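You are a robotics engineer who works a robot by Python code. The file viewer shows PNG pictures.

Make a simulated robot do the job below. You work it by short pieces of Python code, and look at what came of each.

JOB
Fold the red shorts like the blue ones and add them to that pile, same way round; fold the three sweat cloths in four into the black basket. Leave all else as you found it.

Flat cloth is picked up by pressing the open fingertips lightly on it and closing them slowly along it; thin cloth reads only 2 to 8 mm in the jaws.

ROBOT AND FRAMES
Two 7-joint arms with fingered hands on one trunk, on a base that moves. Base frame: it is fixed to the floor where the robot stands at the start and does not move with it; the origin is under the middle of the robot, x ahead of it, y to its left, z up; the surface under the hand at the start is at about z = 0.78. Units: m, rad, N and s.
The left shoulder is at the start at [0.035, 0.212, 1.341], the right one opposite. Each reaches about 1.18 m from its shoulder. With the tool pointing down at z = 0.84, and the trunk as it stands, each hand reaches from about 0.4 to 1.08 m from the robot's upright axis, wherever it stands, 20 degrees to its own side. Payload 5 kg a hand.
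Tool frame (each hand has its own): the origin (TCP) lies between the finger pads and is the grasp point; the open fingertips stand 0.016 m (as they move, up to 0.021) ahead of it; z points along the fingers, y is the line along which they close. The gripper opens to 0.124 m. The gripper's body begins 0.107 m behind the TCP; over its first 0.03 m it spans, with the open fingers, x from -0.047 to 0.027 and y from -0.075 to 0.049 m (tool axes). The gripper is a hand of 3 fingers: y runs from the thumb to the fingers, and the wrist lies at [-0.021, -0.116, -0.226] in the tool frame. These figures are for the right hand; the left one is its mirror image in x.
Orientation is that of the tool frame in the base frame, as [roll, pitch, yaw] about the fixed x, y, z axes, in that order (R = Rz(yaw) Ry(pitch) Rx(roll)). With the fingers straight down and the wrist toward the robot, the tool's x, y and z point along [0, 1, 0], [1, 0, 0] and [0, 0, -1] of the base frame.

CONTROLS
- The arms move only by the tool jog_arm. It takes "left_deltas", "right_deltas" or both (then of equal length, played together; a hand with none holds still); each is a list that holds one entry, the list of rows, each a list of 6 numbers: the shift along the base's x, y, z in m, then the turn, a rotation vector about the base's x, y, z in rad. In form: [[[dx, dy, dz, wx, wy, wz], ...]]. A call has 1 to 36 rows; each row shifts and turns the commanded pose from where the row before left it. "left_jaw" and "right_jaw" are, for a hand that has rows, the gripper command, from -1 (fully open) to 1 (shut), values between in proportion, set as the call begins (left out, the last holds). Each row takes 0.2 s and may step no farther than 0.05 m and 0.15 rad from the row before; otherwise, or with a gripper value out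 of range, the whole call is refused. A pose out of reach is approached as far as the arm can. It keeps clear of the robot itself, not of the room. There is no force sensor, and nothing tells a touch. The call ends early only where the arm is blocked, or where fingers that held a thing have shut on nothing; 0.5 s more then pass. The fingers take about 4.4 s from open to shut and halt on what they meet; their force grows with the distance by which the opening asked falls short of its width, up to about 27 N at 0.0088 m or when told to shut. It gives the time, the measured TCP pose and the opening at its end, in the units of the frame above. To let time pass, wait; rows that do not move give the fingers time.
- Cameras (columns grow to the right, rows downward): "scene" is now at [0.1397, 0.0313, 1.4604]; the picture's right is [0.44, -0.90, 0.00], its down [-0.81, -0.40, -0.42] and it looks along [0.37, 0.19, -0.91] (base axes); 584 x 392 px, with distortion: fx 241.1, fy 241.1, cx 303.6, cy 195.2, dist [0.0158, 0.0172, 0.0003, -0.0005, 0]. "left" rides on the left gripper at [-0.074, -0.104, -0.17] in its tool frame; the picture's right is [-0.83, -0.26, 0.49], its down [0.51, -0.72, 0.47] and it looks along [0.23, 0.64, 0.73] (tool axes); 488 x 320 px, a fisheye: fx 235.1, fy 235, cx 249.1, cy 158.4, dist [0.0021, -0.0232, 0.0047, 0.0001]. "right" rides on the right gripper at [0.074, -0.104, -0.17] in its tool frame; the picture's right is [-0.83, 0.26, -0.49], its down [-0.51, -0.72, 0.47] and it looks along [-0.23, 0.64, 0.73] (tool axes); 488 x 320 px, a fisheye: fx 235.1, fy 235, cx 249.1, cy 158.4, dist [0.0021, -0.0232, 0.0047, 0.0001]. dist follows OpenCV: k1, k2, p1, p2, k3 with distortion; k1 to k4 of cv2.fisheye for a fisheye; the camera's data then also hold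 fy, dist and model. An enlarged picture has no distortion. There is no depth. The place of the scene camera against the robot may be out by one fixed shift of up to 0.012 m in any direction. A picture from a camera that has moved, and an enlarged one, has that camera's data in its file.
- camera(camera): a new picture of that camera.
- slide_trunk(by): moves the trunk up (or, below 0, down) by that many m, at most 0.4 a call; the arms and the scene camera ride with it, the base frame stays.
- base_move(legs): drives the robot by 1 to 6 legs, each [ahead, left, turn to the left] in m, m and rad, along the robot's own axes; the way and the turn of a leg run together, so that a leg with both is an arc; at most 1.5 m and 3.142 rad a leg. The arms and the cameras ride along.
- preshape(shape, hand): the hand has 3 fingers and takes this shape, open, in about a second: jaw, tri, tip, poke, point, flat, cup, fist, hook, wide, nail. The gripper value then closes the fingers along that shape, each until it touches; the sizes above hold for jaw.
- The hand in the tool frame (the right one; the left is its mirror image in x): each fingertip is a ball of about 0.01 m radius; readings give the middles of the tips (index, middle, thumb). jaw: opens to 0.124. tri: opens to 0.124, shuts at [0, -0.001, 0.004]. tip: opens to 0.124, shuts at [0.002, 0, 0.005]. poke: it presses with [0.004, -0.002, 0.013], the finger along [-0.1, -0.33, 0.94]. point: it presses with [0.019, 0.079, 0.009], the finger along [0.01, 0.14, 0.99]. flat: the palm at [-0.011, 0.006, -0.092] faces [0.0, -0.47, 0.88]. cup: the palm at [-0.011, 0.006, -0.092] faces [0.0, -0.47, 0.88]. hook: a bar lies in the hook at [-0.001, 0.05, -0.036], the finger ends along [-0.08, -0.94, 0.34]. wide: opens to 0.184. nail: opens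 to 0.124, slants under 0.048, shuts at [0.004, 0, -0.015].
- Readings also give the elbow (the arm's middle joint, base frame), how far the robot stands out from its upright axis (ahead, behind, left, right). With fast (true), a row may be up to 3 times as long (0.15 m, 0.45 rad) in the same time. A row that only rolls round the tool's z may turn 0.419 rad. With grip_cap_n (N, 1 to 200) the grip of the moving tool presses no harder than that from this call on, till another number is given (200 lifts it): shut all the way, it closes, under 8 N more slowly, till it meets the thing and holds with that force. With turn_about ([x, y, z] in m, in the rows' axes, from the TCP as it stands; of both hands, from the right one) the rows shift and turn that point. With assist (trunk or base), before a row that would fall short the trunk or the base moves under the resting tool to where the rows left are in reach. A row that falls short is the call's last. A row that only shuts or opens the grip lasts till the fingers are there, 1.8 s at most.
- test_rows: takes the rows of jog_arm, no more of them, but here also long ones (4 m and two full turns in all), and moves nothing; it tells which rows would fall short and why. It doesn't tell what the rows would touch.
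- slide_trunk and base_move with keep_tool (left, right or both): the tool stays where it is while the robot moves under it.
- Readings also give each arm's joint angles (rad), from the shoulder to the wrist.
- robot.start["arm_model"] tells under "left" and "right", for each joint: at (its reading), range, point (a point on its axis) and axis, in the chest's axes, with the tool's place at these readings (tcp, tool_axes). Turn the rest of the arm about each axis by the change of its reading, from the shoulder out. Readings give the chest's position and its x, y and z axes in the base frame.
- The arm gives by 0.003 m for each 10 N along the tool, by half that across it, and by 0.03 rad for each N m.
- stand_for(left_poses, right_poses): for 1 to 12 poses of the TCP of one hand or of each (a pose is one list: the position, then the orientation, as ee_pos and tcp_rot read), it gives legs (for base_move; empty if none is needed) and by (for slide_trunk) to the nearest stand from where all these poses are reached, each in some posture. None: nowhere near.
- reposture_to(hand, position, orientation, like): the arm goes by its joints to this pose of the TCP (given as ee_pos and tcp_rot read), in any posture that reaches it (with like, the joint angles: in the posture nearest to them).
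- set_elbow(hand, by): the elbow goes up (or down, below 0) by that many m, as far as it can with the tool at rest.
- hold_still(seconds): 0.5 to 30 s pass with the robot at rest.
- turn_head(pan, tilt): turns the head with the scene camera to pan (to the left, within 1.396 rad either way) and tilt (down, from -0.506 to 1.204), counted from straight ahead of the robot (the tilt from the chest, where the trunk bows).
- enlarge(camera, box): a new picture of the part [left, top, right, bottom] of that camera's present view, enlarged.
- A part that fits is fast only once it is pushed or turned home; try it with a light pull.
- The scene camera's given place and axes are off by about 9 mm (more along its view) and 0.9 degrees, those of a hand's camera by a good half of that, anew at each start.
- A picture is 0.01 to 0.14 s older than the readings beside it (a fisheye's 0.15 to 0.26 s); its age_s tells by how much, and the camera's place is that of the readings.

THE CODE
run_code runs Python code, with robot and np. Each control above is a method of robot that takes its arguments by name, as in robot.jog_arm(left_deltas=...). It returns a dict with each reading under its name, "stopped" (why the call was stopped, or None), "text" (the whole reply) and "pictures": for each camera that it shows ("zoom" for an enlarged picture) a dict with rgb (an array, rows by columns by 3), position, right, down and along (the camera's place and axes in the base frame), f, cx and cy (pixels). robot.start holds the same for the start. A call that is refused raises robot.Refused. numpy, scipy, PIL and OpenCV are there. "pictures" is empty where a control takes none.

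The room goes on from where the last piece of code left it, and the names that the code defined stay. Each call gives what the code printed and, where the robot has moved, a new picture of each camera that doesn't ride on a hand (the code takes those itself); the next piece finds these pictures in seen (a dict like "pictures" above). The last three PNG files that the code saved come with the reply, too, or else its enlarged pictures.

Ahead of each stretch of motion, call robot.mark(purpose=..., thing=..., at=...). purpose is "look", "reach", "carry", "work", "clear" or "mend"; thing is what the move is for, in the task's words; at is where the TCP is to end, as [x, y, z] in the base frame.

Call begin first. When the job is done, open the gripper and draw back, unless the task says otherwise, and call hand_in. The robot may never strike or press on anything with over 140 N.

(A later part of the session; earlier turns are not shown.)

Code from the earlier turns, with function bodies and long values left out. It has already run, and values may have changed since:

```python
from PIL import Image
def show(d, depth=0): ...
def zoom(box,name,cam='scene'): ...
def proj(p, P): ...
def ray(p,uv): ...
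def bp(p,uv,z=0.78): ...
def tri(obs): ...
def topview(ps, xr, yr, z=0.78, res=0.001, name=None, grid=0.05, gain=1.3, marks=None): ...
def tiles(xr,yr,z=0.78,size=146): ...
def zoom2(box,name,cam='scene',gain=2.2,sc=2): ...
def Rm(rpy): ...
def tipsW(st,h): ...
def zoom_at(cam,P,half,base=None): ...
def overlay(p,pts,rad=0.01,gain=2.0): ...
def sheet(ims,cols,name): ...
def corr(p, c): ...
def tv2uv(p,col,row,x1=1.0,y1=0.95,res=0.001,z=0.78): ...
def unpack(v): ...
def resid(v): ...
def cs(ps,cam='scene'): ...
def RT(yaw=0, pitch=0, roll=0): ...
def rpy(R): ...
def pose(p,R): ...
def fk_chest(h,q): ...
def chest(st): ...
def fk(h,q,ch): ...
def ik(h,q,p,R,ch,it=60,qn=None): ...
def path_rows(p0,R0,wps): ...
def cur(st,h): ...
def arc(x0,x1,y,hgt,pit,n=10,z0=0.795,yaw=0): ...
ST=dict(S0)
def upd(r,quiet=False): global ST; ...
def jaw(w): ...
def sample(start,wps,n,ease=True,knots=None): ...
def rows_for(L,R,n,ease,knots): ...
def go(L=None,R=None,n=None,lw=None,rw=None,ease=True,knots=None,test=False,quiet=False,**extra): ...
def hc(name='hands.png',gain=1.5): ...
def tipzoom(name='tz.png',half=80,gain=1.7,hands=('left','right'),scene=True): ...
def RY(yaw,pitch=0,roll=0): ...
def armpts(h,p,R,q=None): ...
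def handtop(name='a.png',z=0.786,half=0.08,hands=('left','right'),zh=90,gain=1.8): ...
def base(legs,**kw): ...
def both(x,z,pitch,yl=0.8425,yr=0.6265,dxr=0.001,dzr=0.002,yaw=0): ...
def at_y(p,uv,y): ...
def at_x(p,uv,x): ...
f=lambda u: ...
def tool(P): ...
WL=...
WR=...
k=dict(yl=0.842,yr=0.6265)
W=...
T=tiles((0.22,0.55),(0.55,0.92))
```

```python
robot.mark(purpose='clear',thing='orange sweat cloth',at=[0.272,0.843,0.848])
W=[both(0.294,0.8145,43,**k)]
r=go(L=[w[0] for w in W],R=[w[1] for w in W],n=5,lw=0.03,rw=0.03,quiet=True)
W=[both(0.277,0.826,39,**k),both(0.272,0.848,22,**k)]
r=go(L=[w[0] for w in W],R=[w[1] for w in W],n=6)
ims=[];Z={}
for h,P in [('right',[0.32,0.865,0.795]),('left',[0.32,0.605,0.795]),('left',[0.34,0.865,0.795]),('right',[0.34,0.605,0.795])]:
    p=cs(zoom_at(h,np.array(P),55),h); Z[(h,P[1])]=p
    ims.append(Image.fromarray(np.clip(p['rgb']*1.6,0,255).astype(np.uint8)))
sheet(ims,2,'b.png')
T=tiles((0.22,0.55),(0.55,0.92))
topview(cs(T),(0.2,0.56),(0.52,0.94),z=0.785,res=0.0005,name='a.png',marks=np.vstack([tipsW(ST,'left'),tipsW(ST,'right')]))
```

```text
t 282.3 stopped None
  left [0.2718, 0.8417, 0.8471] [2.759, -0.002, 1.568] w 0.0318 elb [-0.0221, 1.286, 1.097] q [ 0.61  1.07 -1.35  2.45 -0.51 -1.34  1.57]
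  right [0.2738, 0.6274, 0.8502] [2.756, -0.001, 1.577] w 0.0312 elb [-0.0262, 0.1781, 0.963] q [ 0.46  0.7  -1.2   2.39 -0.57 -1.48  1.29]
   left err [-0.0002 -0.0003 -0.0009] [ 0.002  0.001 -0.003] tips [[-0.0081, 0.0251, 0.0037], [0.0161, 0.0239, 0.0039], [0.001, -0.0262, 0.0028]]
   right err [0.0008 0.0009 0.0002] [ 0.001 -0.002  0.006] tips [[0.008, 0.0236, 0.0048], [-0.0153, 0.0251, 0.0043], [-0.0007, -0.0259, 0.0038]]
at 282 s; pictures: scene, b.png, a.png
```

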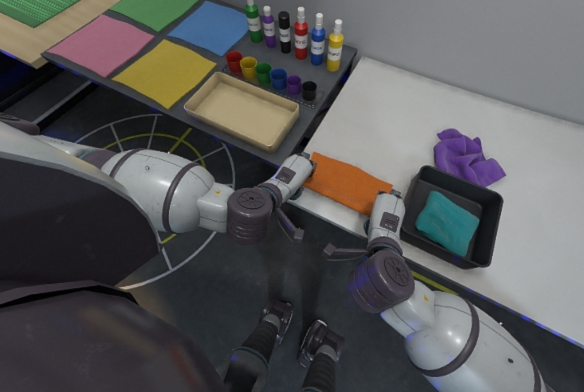

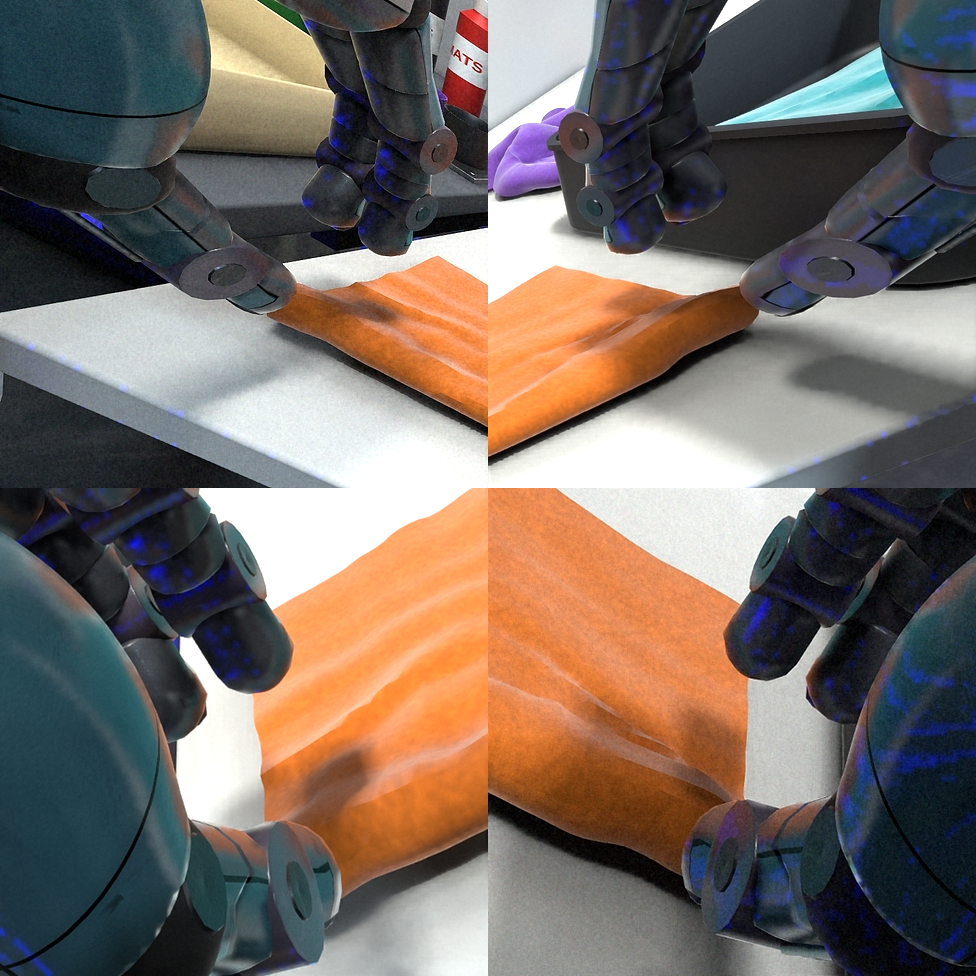

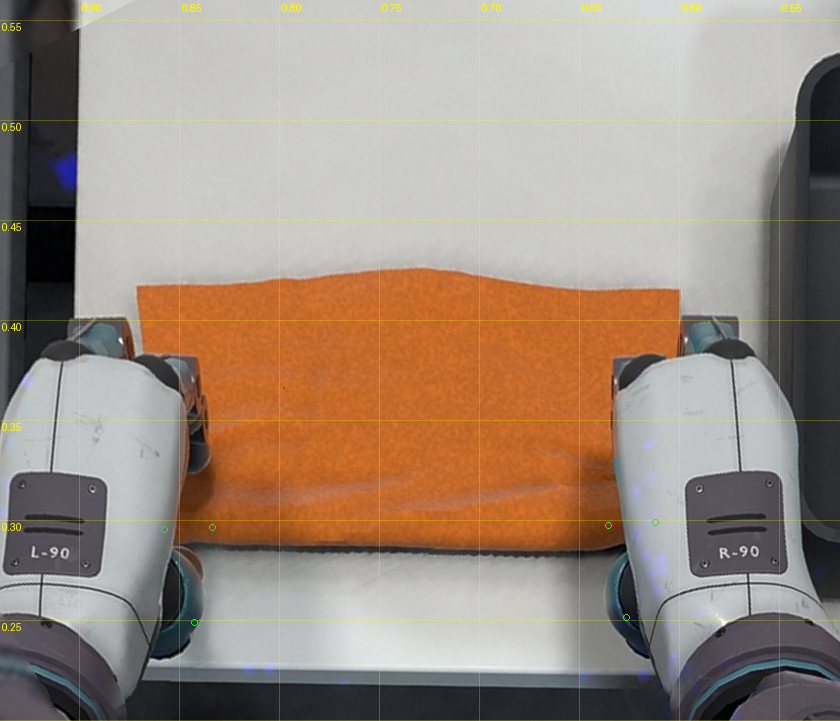

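```python
robot.mark(purpose='work',thing='orange sweat cloth',at=[0.272,0.845,0.7985])
W=[both(0.283,0.835,3,yl=0.844,yr=0.626),both(0.284,0.815,-5,yl=0.845,yr=0.626),both(0.273,0.7985,-5,yl=0.845,yr=0.626,dxr=0.0)]
r=go(L=[w[0] for w in W],R=[w[1] for w in W],n=10)
robot.mark(purpose='reach',thing='orange sweat cloth',at=[0.325,0.737,0.84])
WL=[([0.276,0.848,0.83],RT(0,0)),([0.30,0.89,0.875],RT(-5,20)),([0.32,0.92,0.895],RT(-12,32))]
WR=[([0.275,0.629,0.832],RT(4,-4)),([0.30,0.68,0.865],RT(50,0)),([0.325,0.736,0.835],RT(90,0.5))]
r=go(L=WL,R=WR,n=18,rw=0.06)
ps=hc()
T=tiles((0.22,0.55),(0.55,0.92))
topview(cs(T),(0.2,0.56),(0.52,0.94),z=0.786,res=0.0005,name='a.png',marks=np.vstack([tipsW(ST,'right')]))
p=cs(zoom_at('left',np.array([0.36,0.865,0.785]),45),'left'); Image.fromarray(np.clip(p['rgb']*1.5,0,255).astype(np.uint8)).resize((800,800)).save('b.png')
```

```text
t 284.7 stopped None
  left [0.2727, 0.8447, 0.7998] [-3.058, 0.004, 1.567] w 0.0318 elb [0.0259, 1.2781, 1.106] q [ 0.78  1.03 -1.29  2.35  0.2  -1.32  1.37]
  right [0.2741, 0.6264, 0.8022] [-3.061, 0.0, 1.574] w 0.0309 elb [0.015, 0.2001, 0.9601] q [ 0.55  0.64 -1.04  2.29  0.04 -1.6   1.16]
   left err [-0.0003 -0.0003  0.0013] [-0.004 -0.004 -0.004] tips [[-0.0081, 0.0251, 0.0037], [0.0154, 0.0241, 0.0034], [0.001, -0.0262, 0.0028]]
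   right err [0.0011 0.0004 0.0017] [ 0.    -0.007  0.003] tips [[0.008, 0.0236, 0.0048], [-0.0154, 0.0251, 0.0058], [-0.0007, -0.0259, 0.0038]]
t 288.7 stopped None
  left [0.3194, 0.92, 0.8932] [2.59, 0.0, 1.358] w 0.03 elb [-0.0632, 1.345, 1.2179] q [ 0.6   1.36 -1.25  2.4  -0.7  -0.89  1.78]
  right [0.3268, 0.7369, 0.8346] [3.131, 0.002, 3.142] w 0.0603 elb [0.183, 0.207, 1.0619] q [ 1.06  0.63 -1.29  1.99  1.15 -0.99 -0.38]
   left err [-0.0006  0.     -0.0018] [ 0.001  0.007 -0.003] tips [[-0.0075, 0.0242, 0.0052], [0.0162, 0.0247, 0.0038], [0.001, -0.0262, 0.0028]]
   right err [ 0.0018  0.0009 -0.0004] [ 0.002 -0.002  0.   ] tips [[0.0086, 0.0389, 0.0048], [-0.016, 0.0395, 0.0051], [-0.0007, -0.0409, 0.0043]]
at 289 s; pictures: scene, hands.png, a.png, b.png
```

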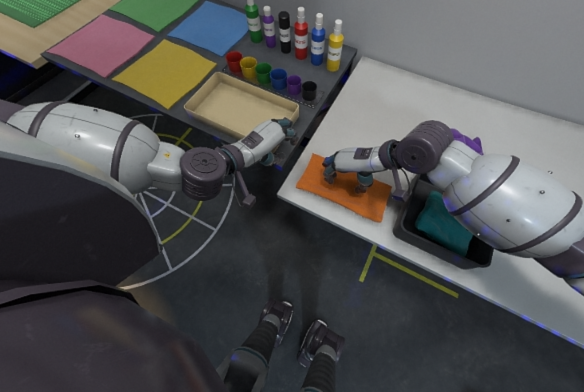

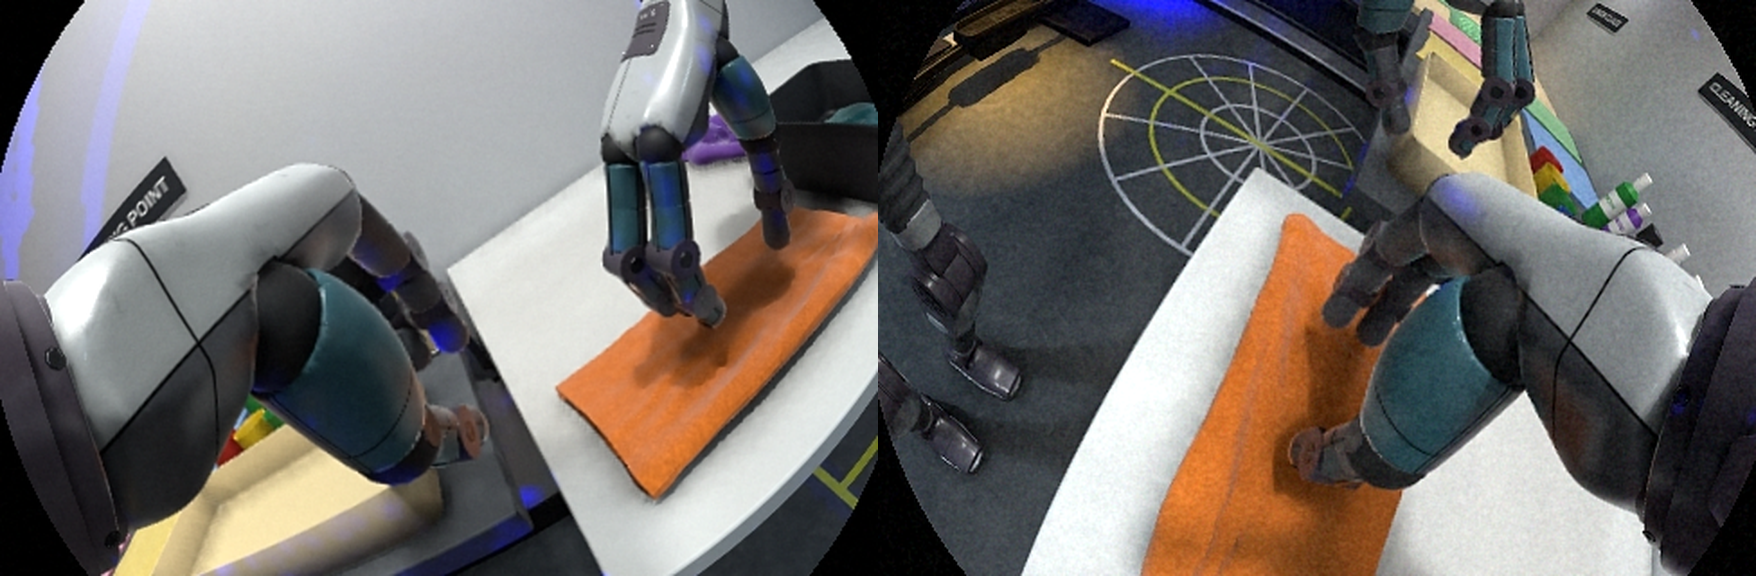

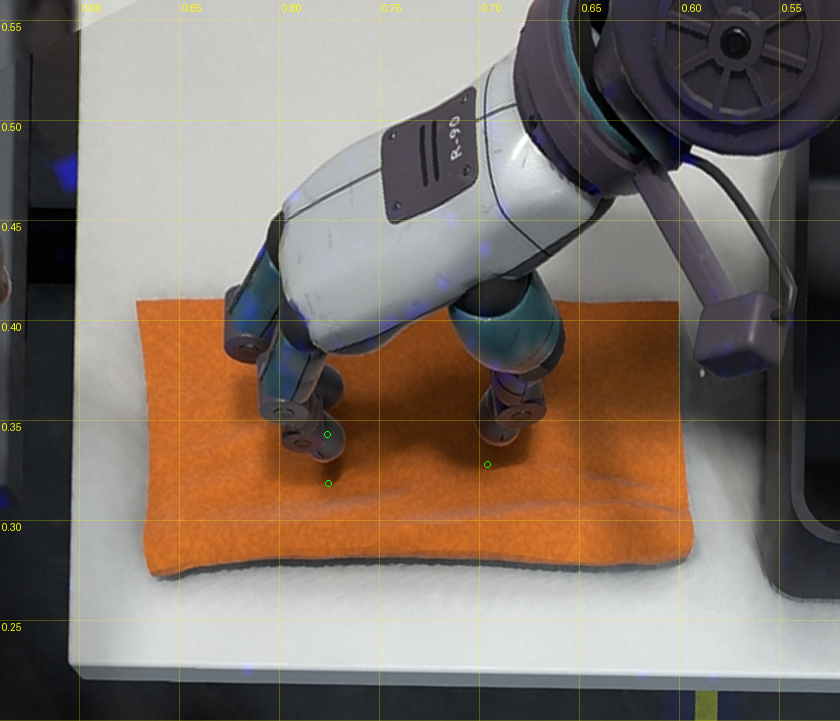

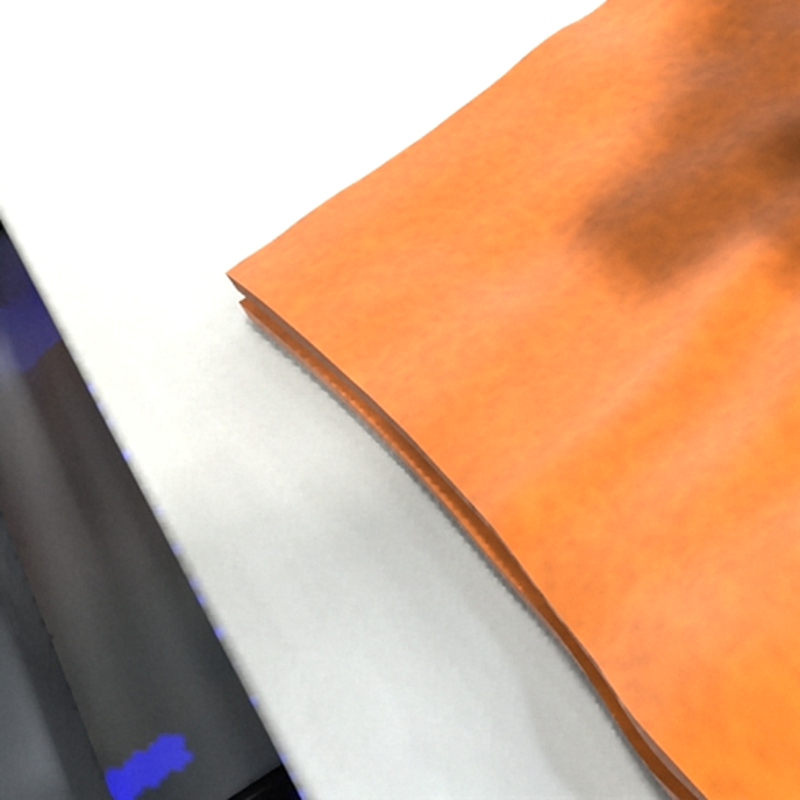

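```python
robot.mark(purpose='reach',thing='orange sweat cloth',at=[0.323,0.734,0.796])
r=go(R=[([0.323,0.734,0.796],RT(90,0.5))],n=5)
dz=ST['right_ee_pos'][2]-0.796
if 0.0025<dz<0.007:
    r=go(R=[([0.323,0.734,0.797],RT(90,0.5))],n=12,rw=0.0)
T=tiles((0.22,0.55),(0.55,0.92))
topview(cs(T),(0.2,0.56),(0.52,0.94),z=0.786,res=0.0005,name='a.png',marks=np.vstack([tipsW(ST,'right')]))
ps=hc()
```

```text
t 290.2 stopped None
  left [0.3182, 0.9195, 0.8932] [2.592, 0.0, 1.358] w 0.03 elb [-0.0632, 1.345, 1.2179] q [ 0.6   1.36 -1.25  2.4  -0.69 -0.89  1.78]
  right [0.3242, 0.7349, 0.8002] [3.131, 0.005, 3.14] w 0.0609 elb [0.1748, 0.2088, 1.052] q [ 1.03  0.63 -1.32  1.94  1.13 -0.94 -0.41]
   right err [0.0012 0.0009 0.0042] [ 0.002 -0.005 -0.002] tips [[0.0082, 0.039, 0.005], [-0.0158, 0.0406, 0.0042], [-0.0002, -0.041, 0.0029]]
t 295.5 stopped None
  left [0.3184, 0.9196, 0.8937] [2.59, 0.0, 1.358] w 0.03 elb [-0.0632, 1.345, 1.2179] q [ 0.6   1.36 -1.25  2.4  -0.69 -0.89  1.78]
  right [0.3243, 0.7352, 0.8007] [3.131, 0.005, 3.141] w 0.0 elb [0.1748, 0.2088, 1.052] q [ 1.03  0.63 -1.32  1.95  1.13 -0.94 -0.41]
   right err [0.0013 0.0012 0.0037] [ 0.002 -0.005 -0.001] tips [[0.0084, 0.0025, 0.0047], [-0.0163, 0.004, 0.0051], [0.0, -0.0208, 0.0041]]
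at 296 s; pictures: scene, a.png, hands.png
```

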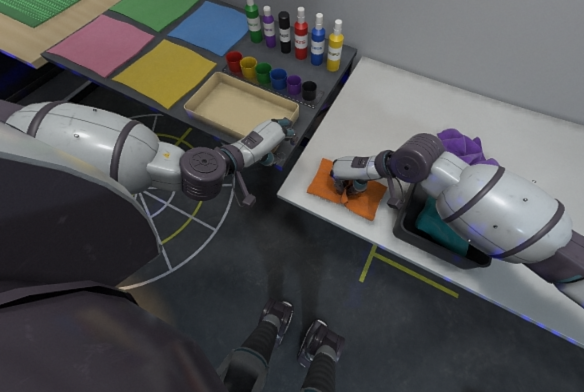

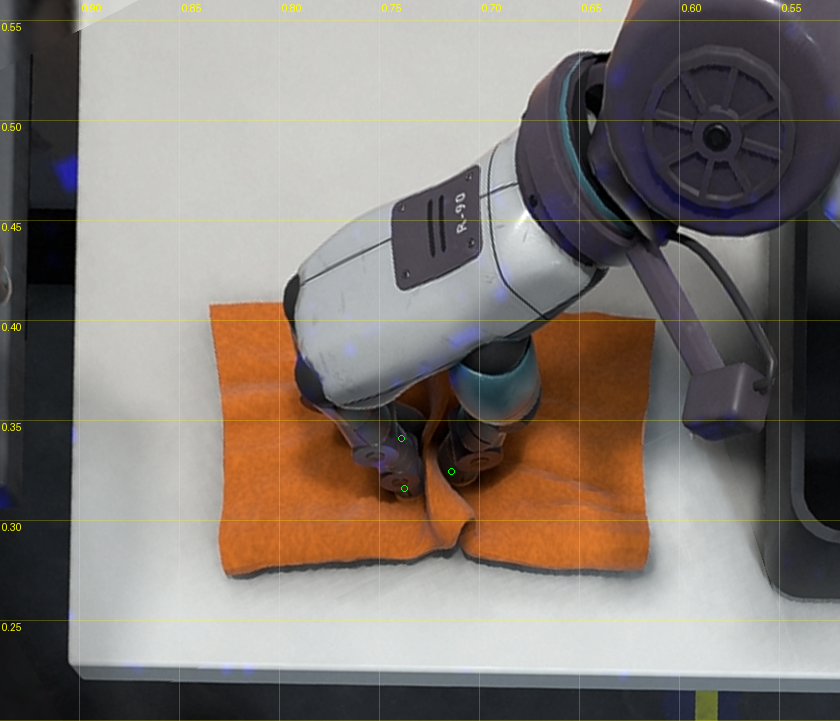

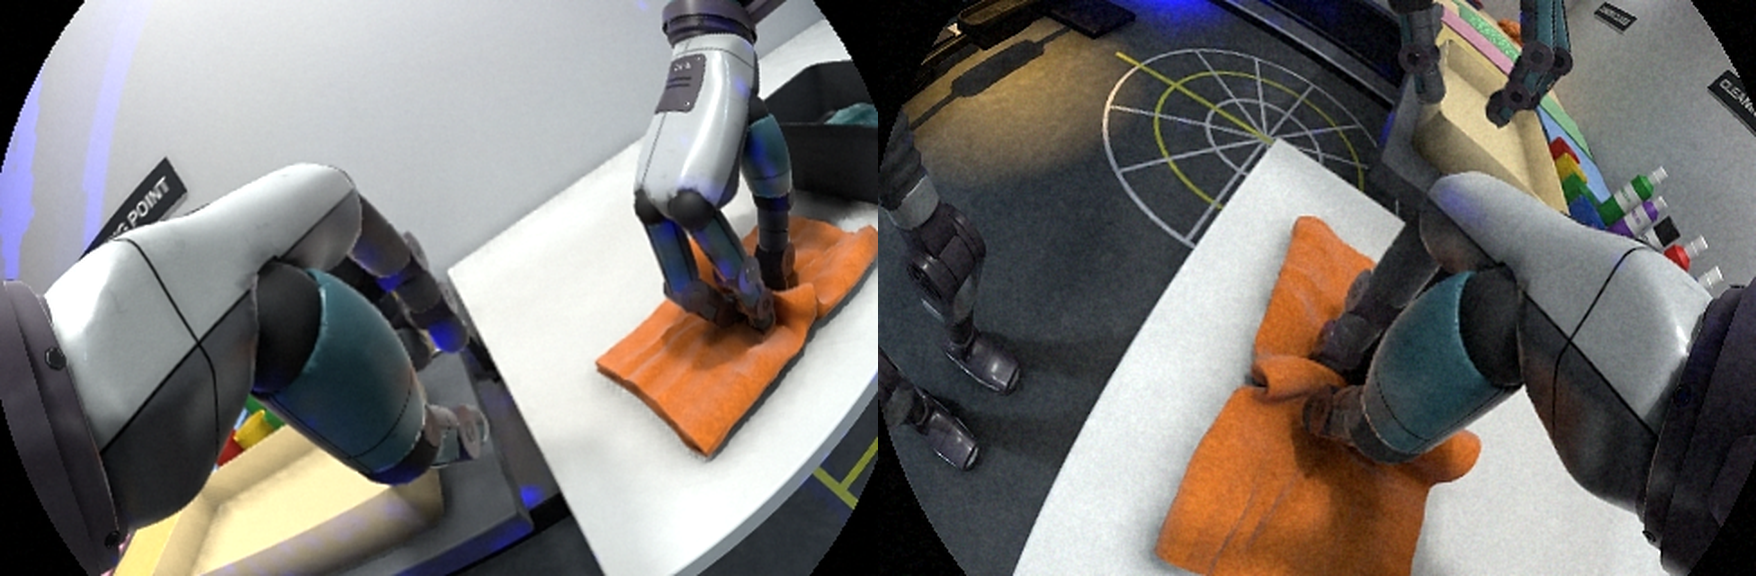

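```python
robot.mark(purpose='work',thing='orange sweat cloth',at=[0.328,0.715,0.985])
r=go(R=[([0.324,0.733,0.87],RT(90,0.5)),([0.326,0.728,0.945],RT(90,0.5)),([0.328,0.712,0.99],RT(90,0))],n=13)
ps=hc()
zoom2([270,100,450,221],'s.png',gain=1.5)
```

```text
t 298.5 stopped None
  left [0.3188, 0.9195, 0.8935] [2.59, 0.0, 1.358] w 0.03 elb [-0.0632, 1.345, 1.2179] q [ 0.6   1.36 -1.25  2.4  -0.69 -0.89  1.78]
  right [0.3282, 0.7122, 0.99] [3.14, 0.0, -3.135] w 0.0 elb [0.2161, 0.1831, 1.1299] q [ 1.24  0.69 -1.18  2.15  1.33 -1.17 -0.26]
   right err [ 0.0002  0.0002 -0.    ] [0.002 0.    0.007] tips [[0.0084, 0.0025, 0.0047], [-0.0154, 0.0022, 0.0046], [0.0011, -0.0194, 0.004]]
at 299 s; pictures: scene, hands.png, s.png
```

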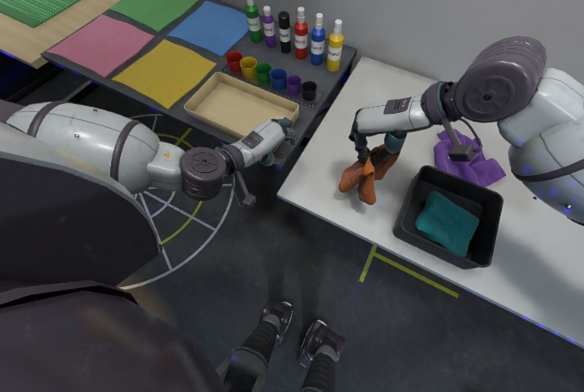

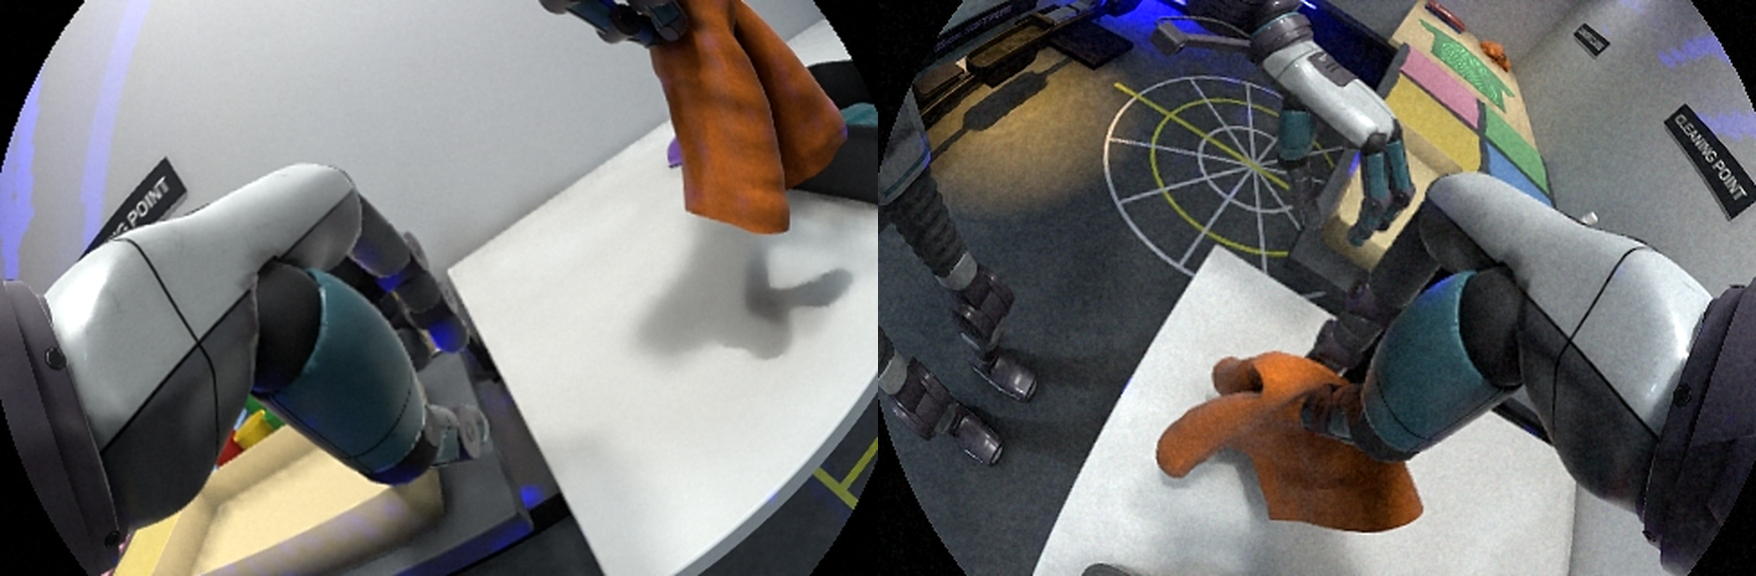

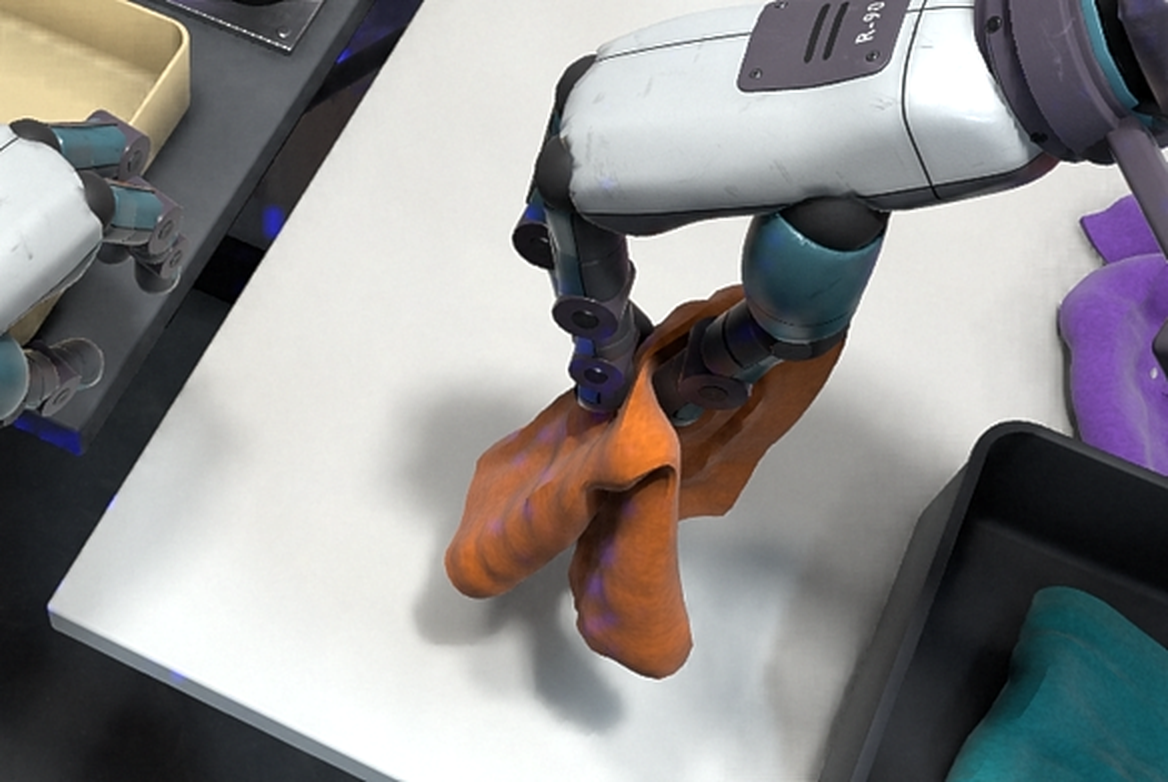

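```python
robot.mark(purpose='carry',thing='orange sweat cloth',at=[0.351,0.476,0.835])
WR=[([0.333,0.65,1.025],RT(90,0)),([0.343,0.45,1.03],RT(90,0)),([0.346,0.33,1.0],RT(90,-3)),([0.346,0.315,0.96],RT(90,-8)),([0.346,0.35,0.93],RT(90,-14)),([0.346,0.395,0.905],RT(90,-20))]
r=go(R=WR,n=27)
tipzoom('a.png',hands=('right',),half=110,gain=2.0)
```

```text
t 305.2 stopped None
  left [0.3193, 0.92, 0.8939] [2.585, -0.004, 1.357] w 0.03 elb [-0.0632, 1.345, 1.2179] q [ 0.6   1.36 -1.25  2.4  -0.7  -0.89  1.78]
  right [0.347, 0.3963, 0.9053] [-2.794, -0.002, 3.141] w 0.0 elb [0.0678, 0.0397, 1.196] q [ 1.1   1.14 -1.12  2.09  1.39 -1.28 -0.71]
   right err [0.001  0.0013 0.0003] [ 0.001  0.002 -0.001] tips [[0.0084, 0.0025, 0.0047], [-0.0165, 0.0028, 0.0052], [-0.0001, -0.0205, 0.0039]]
at 305 s; pictures: scene, a.png
```

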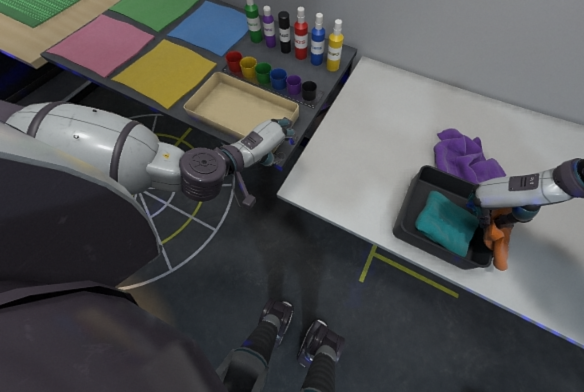

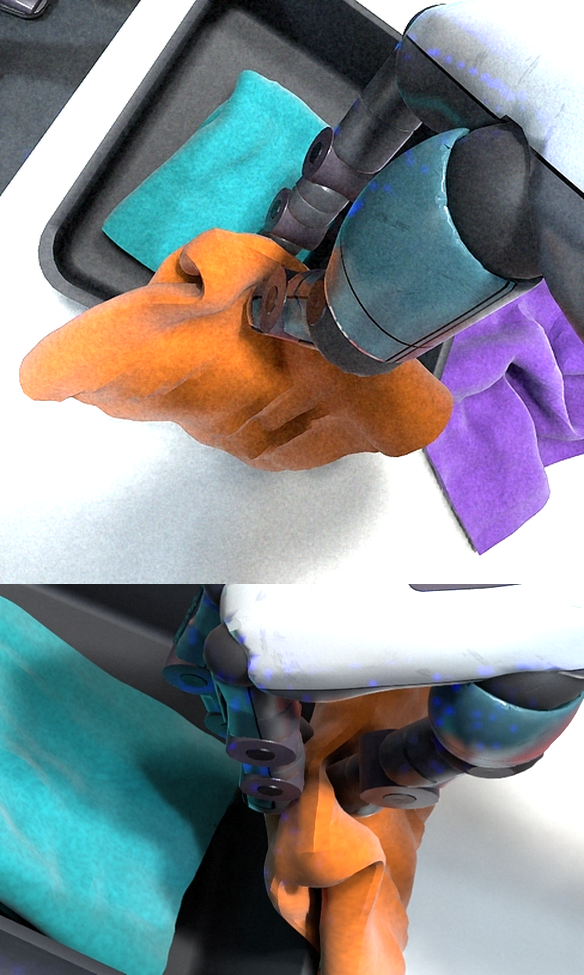

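```python
WR=[([0.349,0.44,0.886],RT(90,-20)),([0.351,0.468,0.862],RT(90,-18)),([0.351,0.479,0.838],RT(90,-14))]
r=go(R=WR,n=10)
tipzoom('a.png',hands=('right',),half=110,gain=2.0)
zoom2([380,150,530,251],'s.png',gain=2.0)
```

```text
t 307.7 stopped None
  left [0.3191, 0.9199, 0.8939] [2.585, -0.004, 1.357] w 0.03 elb [-0.0632, 1.345, 1.2179] q [ 0.6   1.36 -1.25  2.4  -0.7  -0.89  1.78]
  right [0.3522, 0.4799, 0.8377] [-2.892, 0.0, -3.138] w 0.0 elb [0.099, 0.08, 1.14] q [ 1.04  0.99 -1.17  2.02  1.31 -1.16 -0.66]
   right err [ 0.0012  0.0009 -0.0003] [-0.005 -0.     0.004] tips [[0.0084, 0.0025, 0.0047], [-0.0165, 0.0028, 0.0052], [-0.0004, -0.0204, 0.0036]]
at 308 s; pictures: scene, a.png, s.png
```

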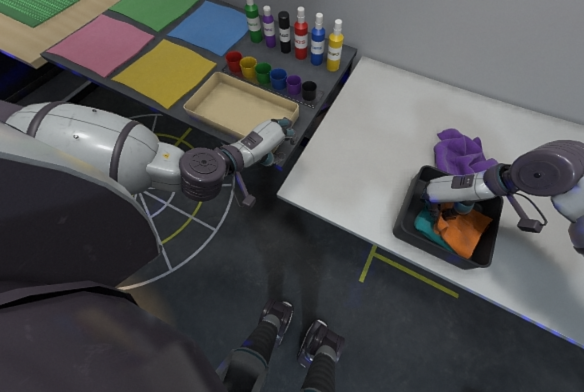

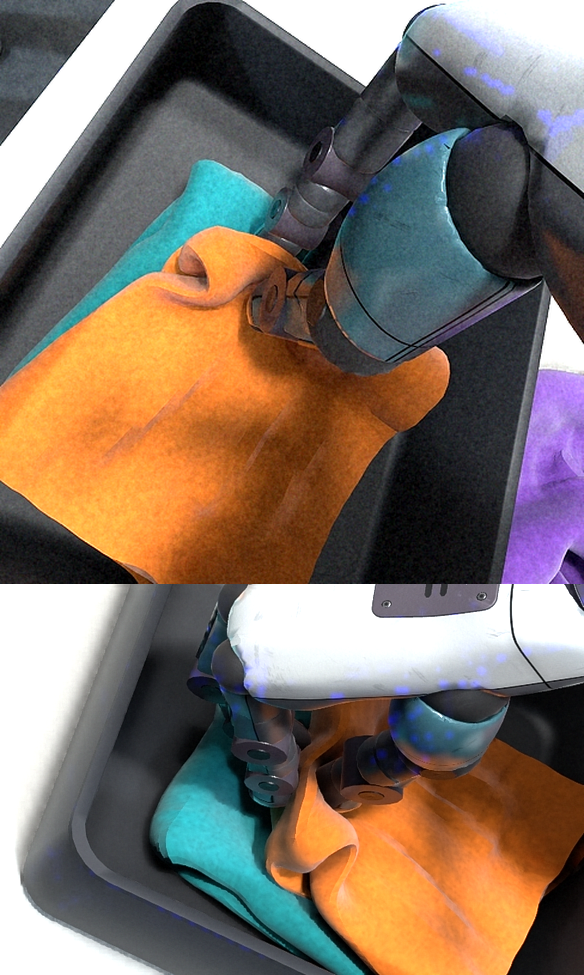

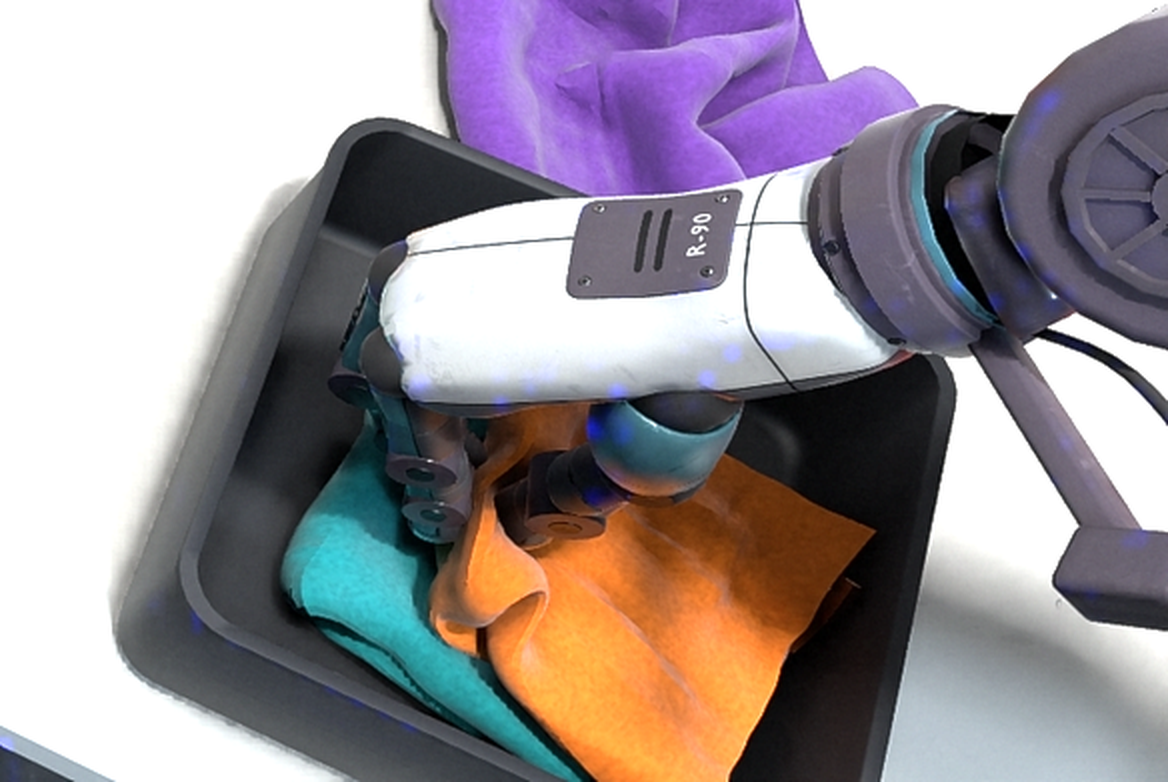

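```python
Z={}
P=np.array([0.36,0.40,0.81])
Z['r']=cs(zoom_at('right',P,100),'right'); Z['s']=cs(zoom_at('scene',P,55))
ims=[Image.fromarray(np.clip(Z[k]['rgb']*2.0,0,255).astype(np.uint8)) for k in 'rs']
ims=[i.resize((i.width*3//2,i.height*3//2),Image.LANCZOS) for i in ims]
sheet(ims,2,'a.png')
```

```text
at 308 s; pictures: a.png
```

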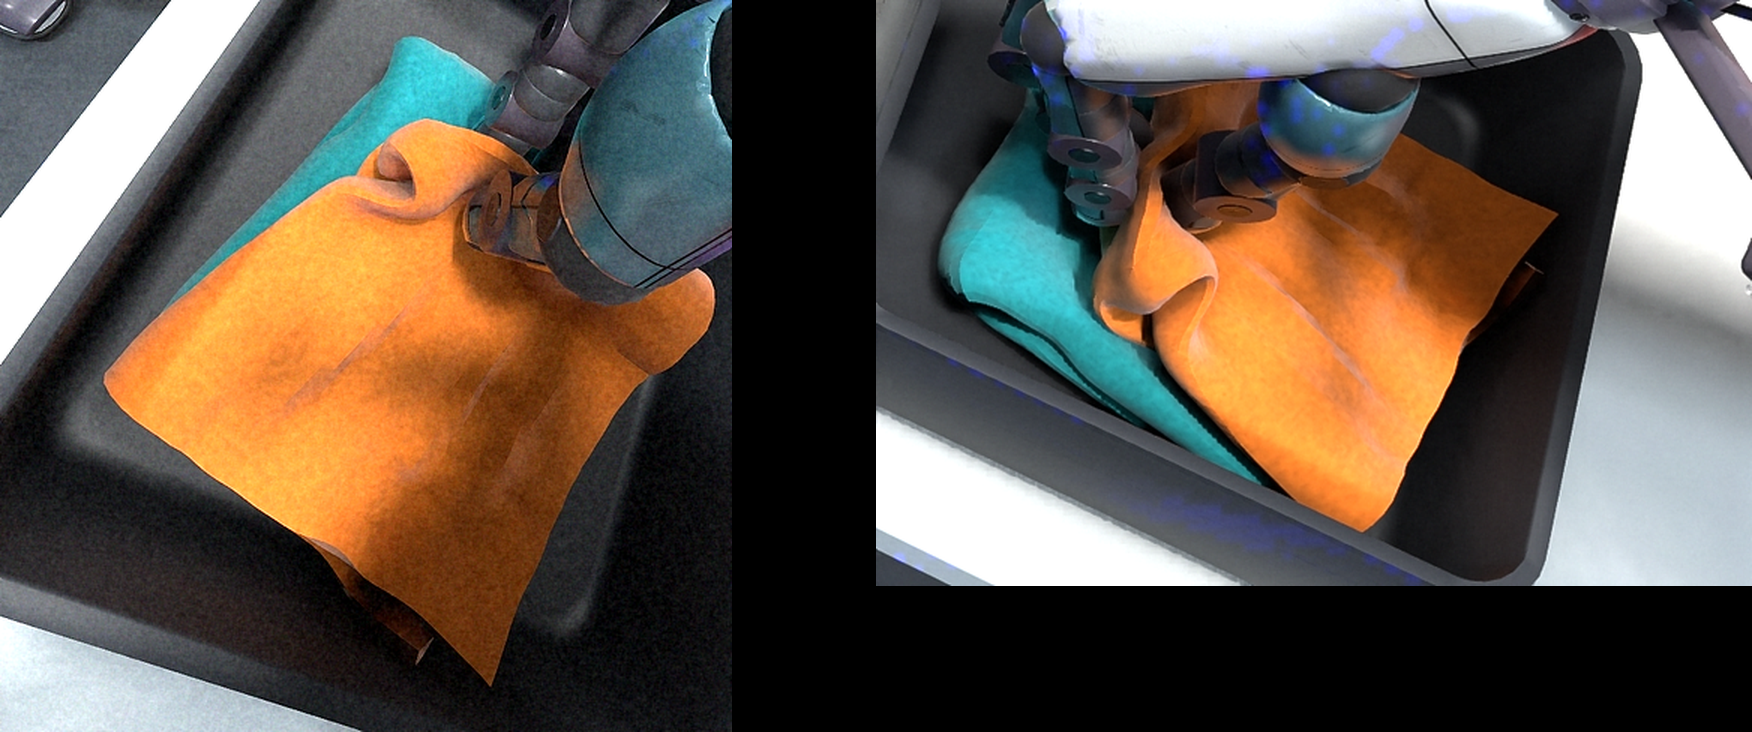

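```python
robot.mark(purpose='carry',thing='orange sweat cloth',at=[0.349,0.499,0.835])
r=go(R=[([0.350,0.492,0.839],RT(90,-7)),([0.349,0.499,0.835],RT(90,-3))],n=5)
Z['r']=cs(zoom_at('right',P+[0,0.02,0],100),'right'); Z['s']=cs(zoom_at('scene',P+[0,0.02,0],55))
ims=[Image.fromarray(np.clip(Z[k]['rgb']*2.0,0,255).astype(np.uint8)) for k in 'rs']
ims=[i.resize((i.width*3//2,i.height*3//2),Image.LANCZOS) for i in ims]
sheet(ims,2,'a.png')
```

```text
t 309.2 stopped None
  left [0.3192, 0.92, 0.8939] [2.585, -0.004, 1.357] w 0.03 elb [-0.0632, 1.345, 1.2179] q [ 0.6   1.36 -1.25  2.4  -0.7  -0.89  1.78]
  right [0.3507, 0.4994, 0.8352] [-3.091, 0.0, -3.14] w 0.0 elb [0.078, 0.0708, 1.1349] q [ 0.96  1.02 -1.12  1.99  1.47 -1.01 -0.81]
   right err [0.0017 0.0004 0.0002] [0.002 0.    0.002] tips [[0.0084, 0.0025, 0.0047], [-0.015, 0.0036, 0.005], [-0.0004, -0.0204, 0.0036]]
at 309 s; pictures: scene, a.png
```

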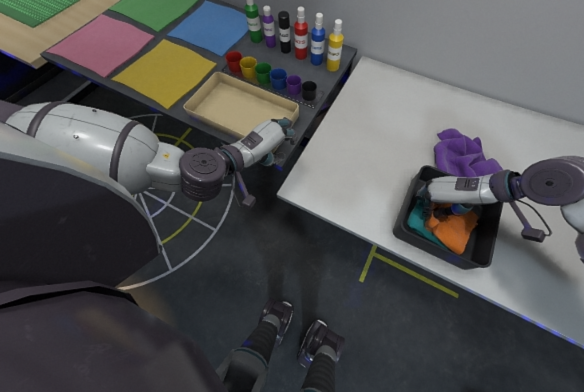

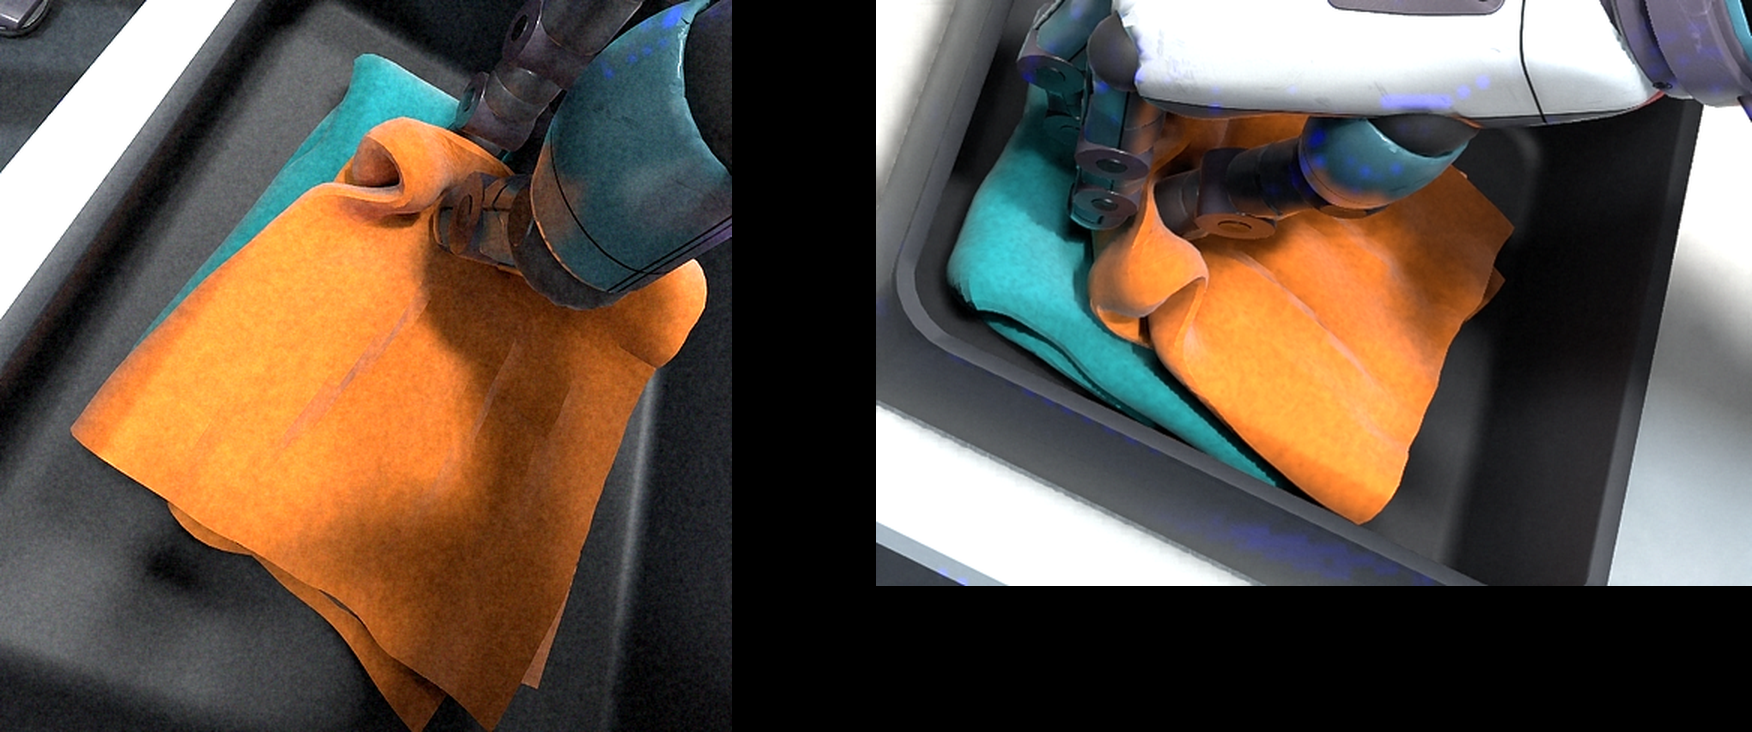

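```python
ph=cs(zoom_at('right',np.array([0.37,0.40,0.80]),125),'right')
ph2=cs(zoom_at('right',np.array([0.37,0.37,0.80]),65),'right')
T=tiles((0.24,0.50),(0.30,0.58),z=0.82)
topview([ph,ph2],(0.24,0.50),(0.31,0.57),z=0.797,res=0.0004,name='a.png',gain=2.2,grid=0.02)
topview(cs(T),(0.24,0.50),(0.31,0.57),z=0.797,res=0.0004,name='b.png',gain=2.2,grid=0.02)
sheet([Image.open(n).copy() for n in('a.png','b.png')],2,'a.png')
Image.fromarray(np.clip(ph2['rgb']*2.4,0,255).astype(np.uint8)).resize((976,976),Image.LANCZOS).save('b.png')
print(ph['position'])
```

```text
[0.274  0.4059 1.0102]
at 309 s; pictures: a.png, b.png
```

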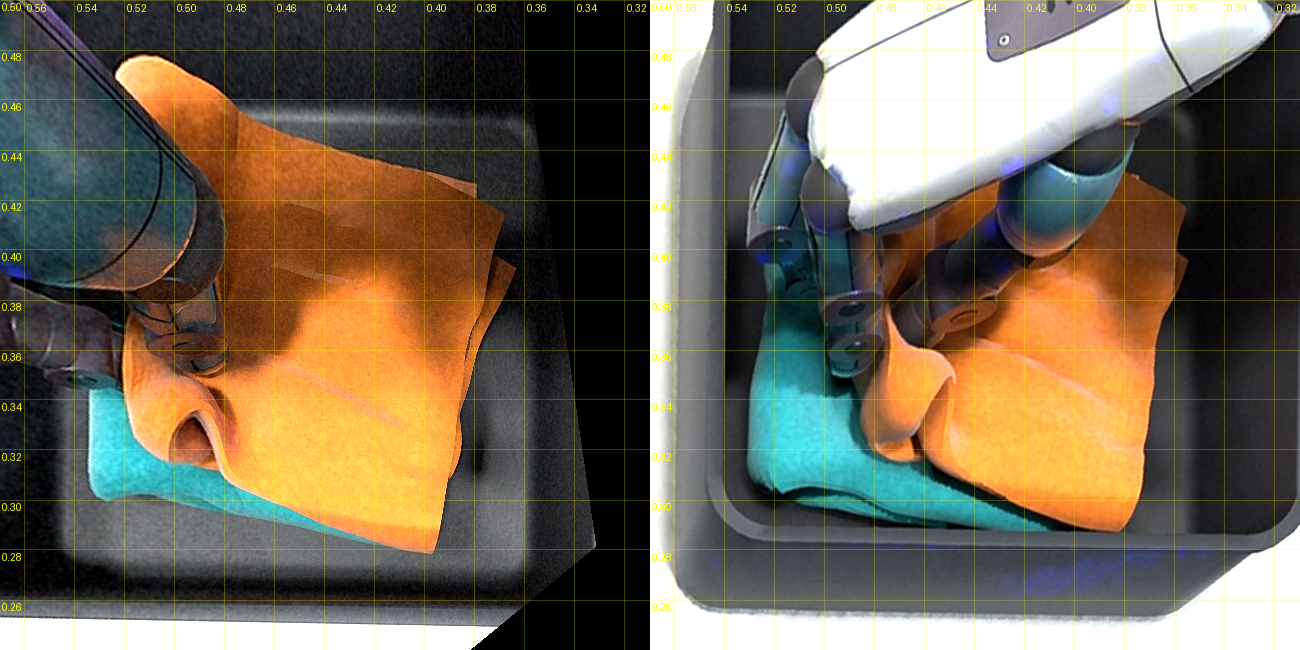

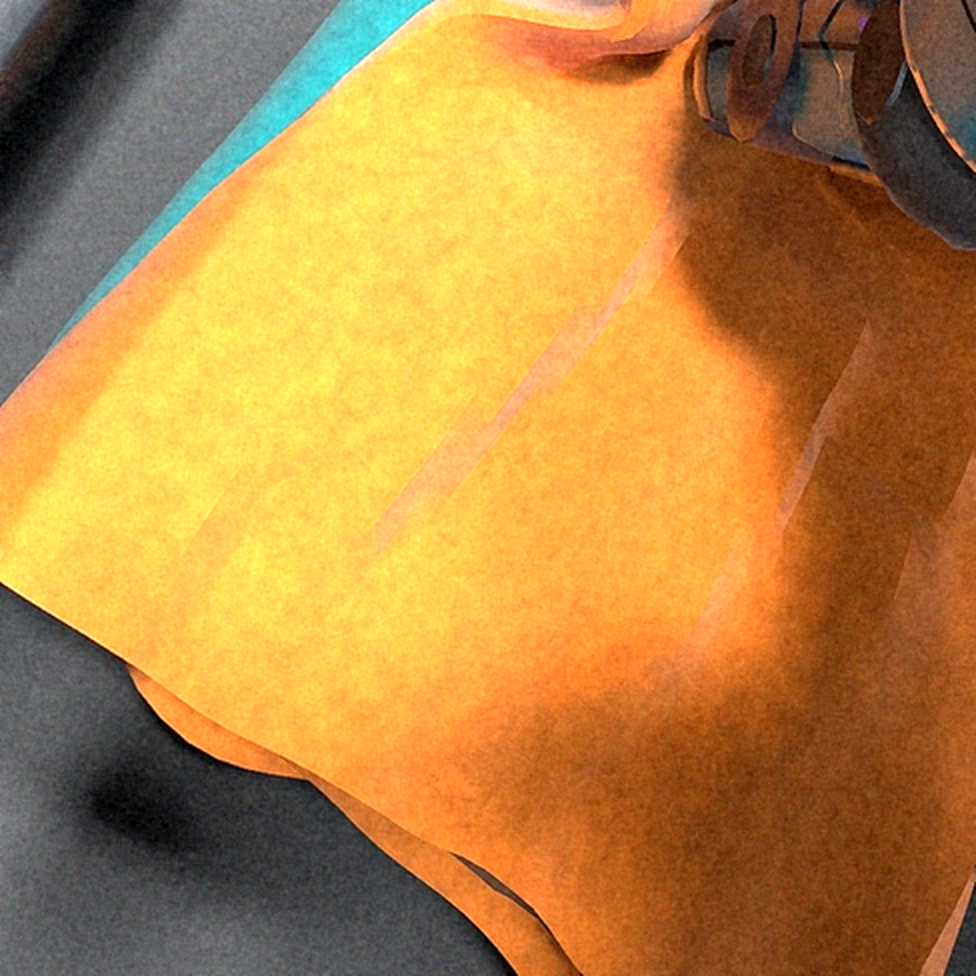

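```python
robot.mark(purpose='mend',thing='orange sweat cloth',at=[0.335,0.38,1.02])
r=go(R=[([0.349,0.475,0.875],RT(90,-3)),([0.347,0.425,0.945],RT(90,-2)),([0.338,0.385,1.02],RT(90,0))],n=13)
Z={}
P=np.array([0.34,0.38,0.94])
Z['l']=cs(zoom_at('left',P,45),'left') ; Z['r']=cs(zoom_at('right',P,110),'right'); Z['s']=cs(zoom_at('scene',P+[0,0.02,-0.03],75))
ims=[Image.fromarray(np.clip(Z[k]['rgb']*2.0,0,255).astype(np.uint8)) for k in 'lrs']
ims=[i.resize((i.width*3//2,i.height*3//2),Image.LANCZOS) for i in ims]
sheet(ims[:2],2,'a.png'); ims[2].save('b.png')
```

```text
t 312.3 stopped None
  left [0.3191, 0.92, 0.8935] [2.585, -0.004, 1.357] w 0.03 elb [-0.0632, 1.345, 1.2179] q [ 0.6   1.36 -1.25  2.4  -0.7  -0.89  1.78]
  right [0.3389, 0.3857, 1.0194] [-3.14, 0.0, 3.141] w 0.0 elb [0.0059, 0.0041, 1.2551] q [ 1.06  1.32 -0.92  2.1   1.88 -1.16 -0.96]
   right err [ 0.0009  0.0007 -0.0006] [-0.002  0.    -0.001] tips [[0.0084, 0.0025, 0.0047], [-0.015, 0.0036, 0.005], [-0.0004, -0.0204, 0.0036]]
at 313 s; pictures: scene, a.png, b.png
```

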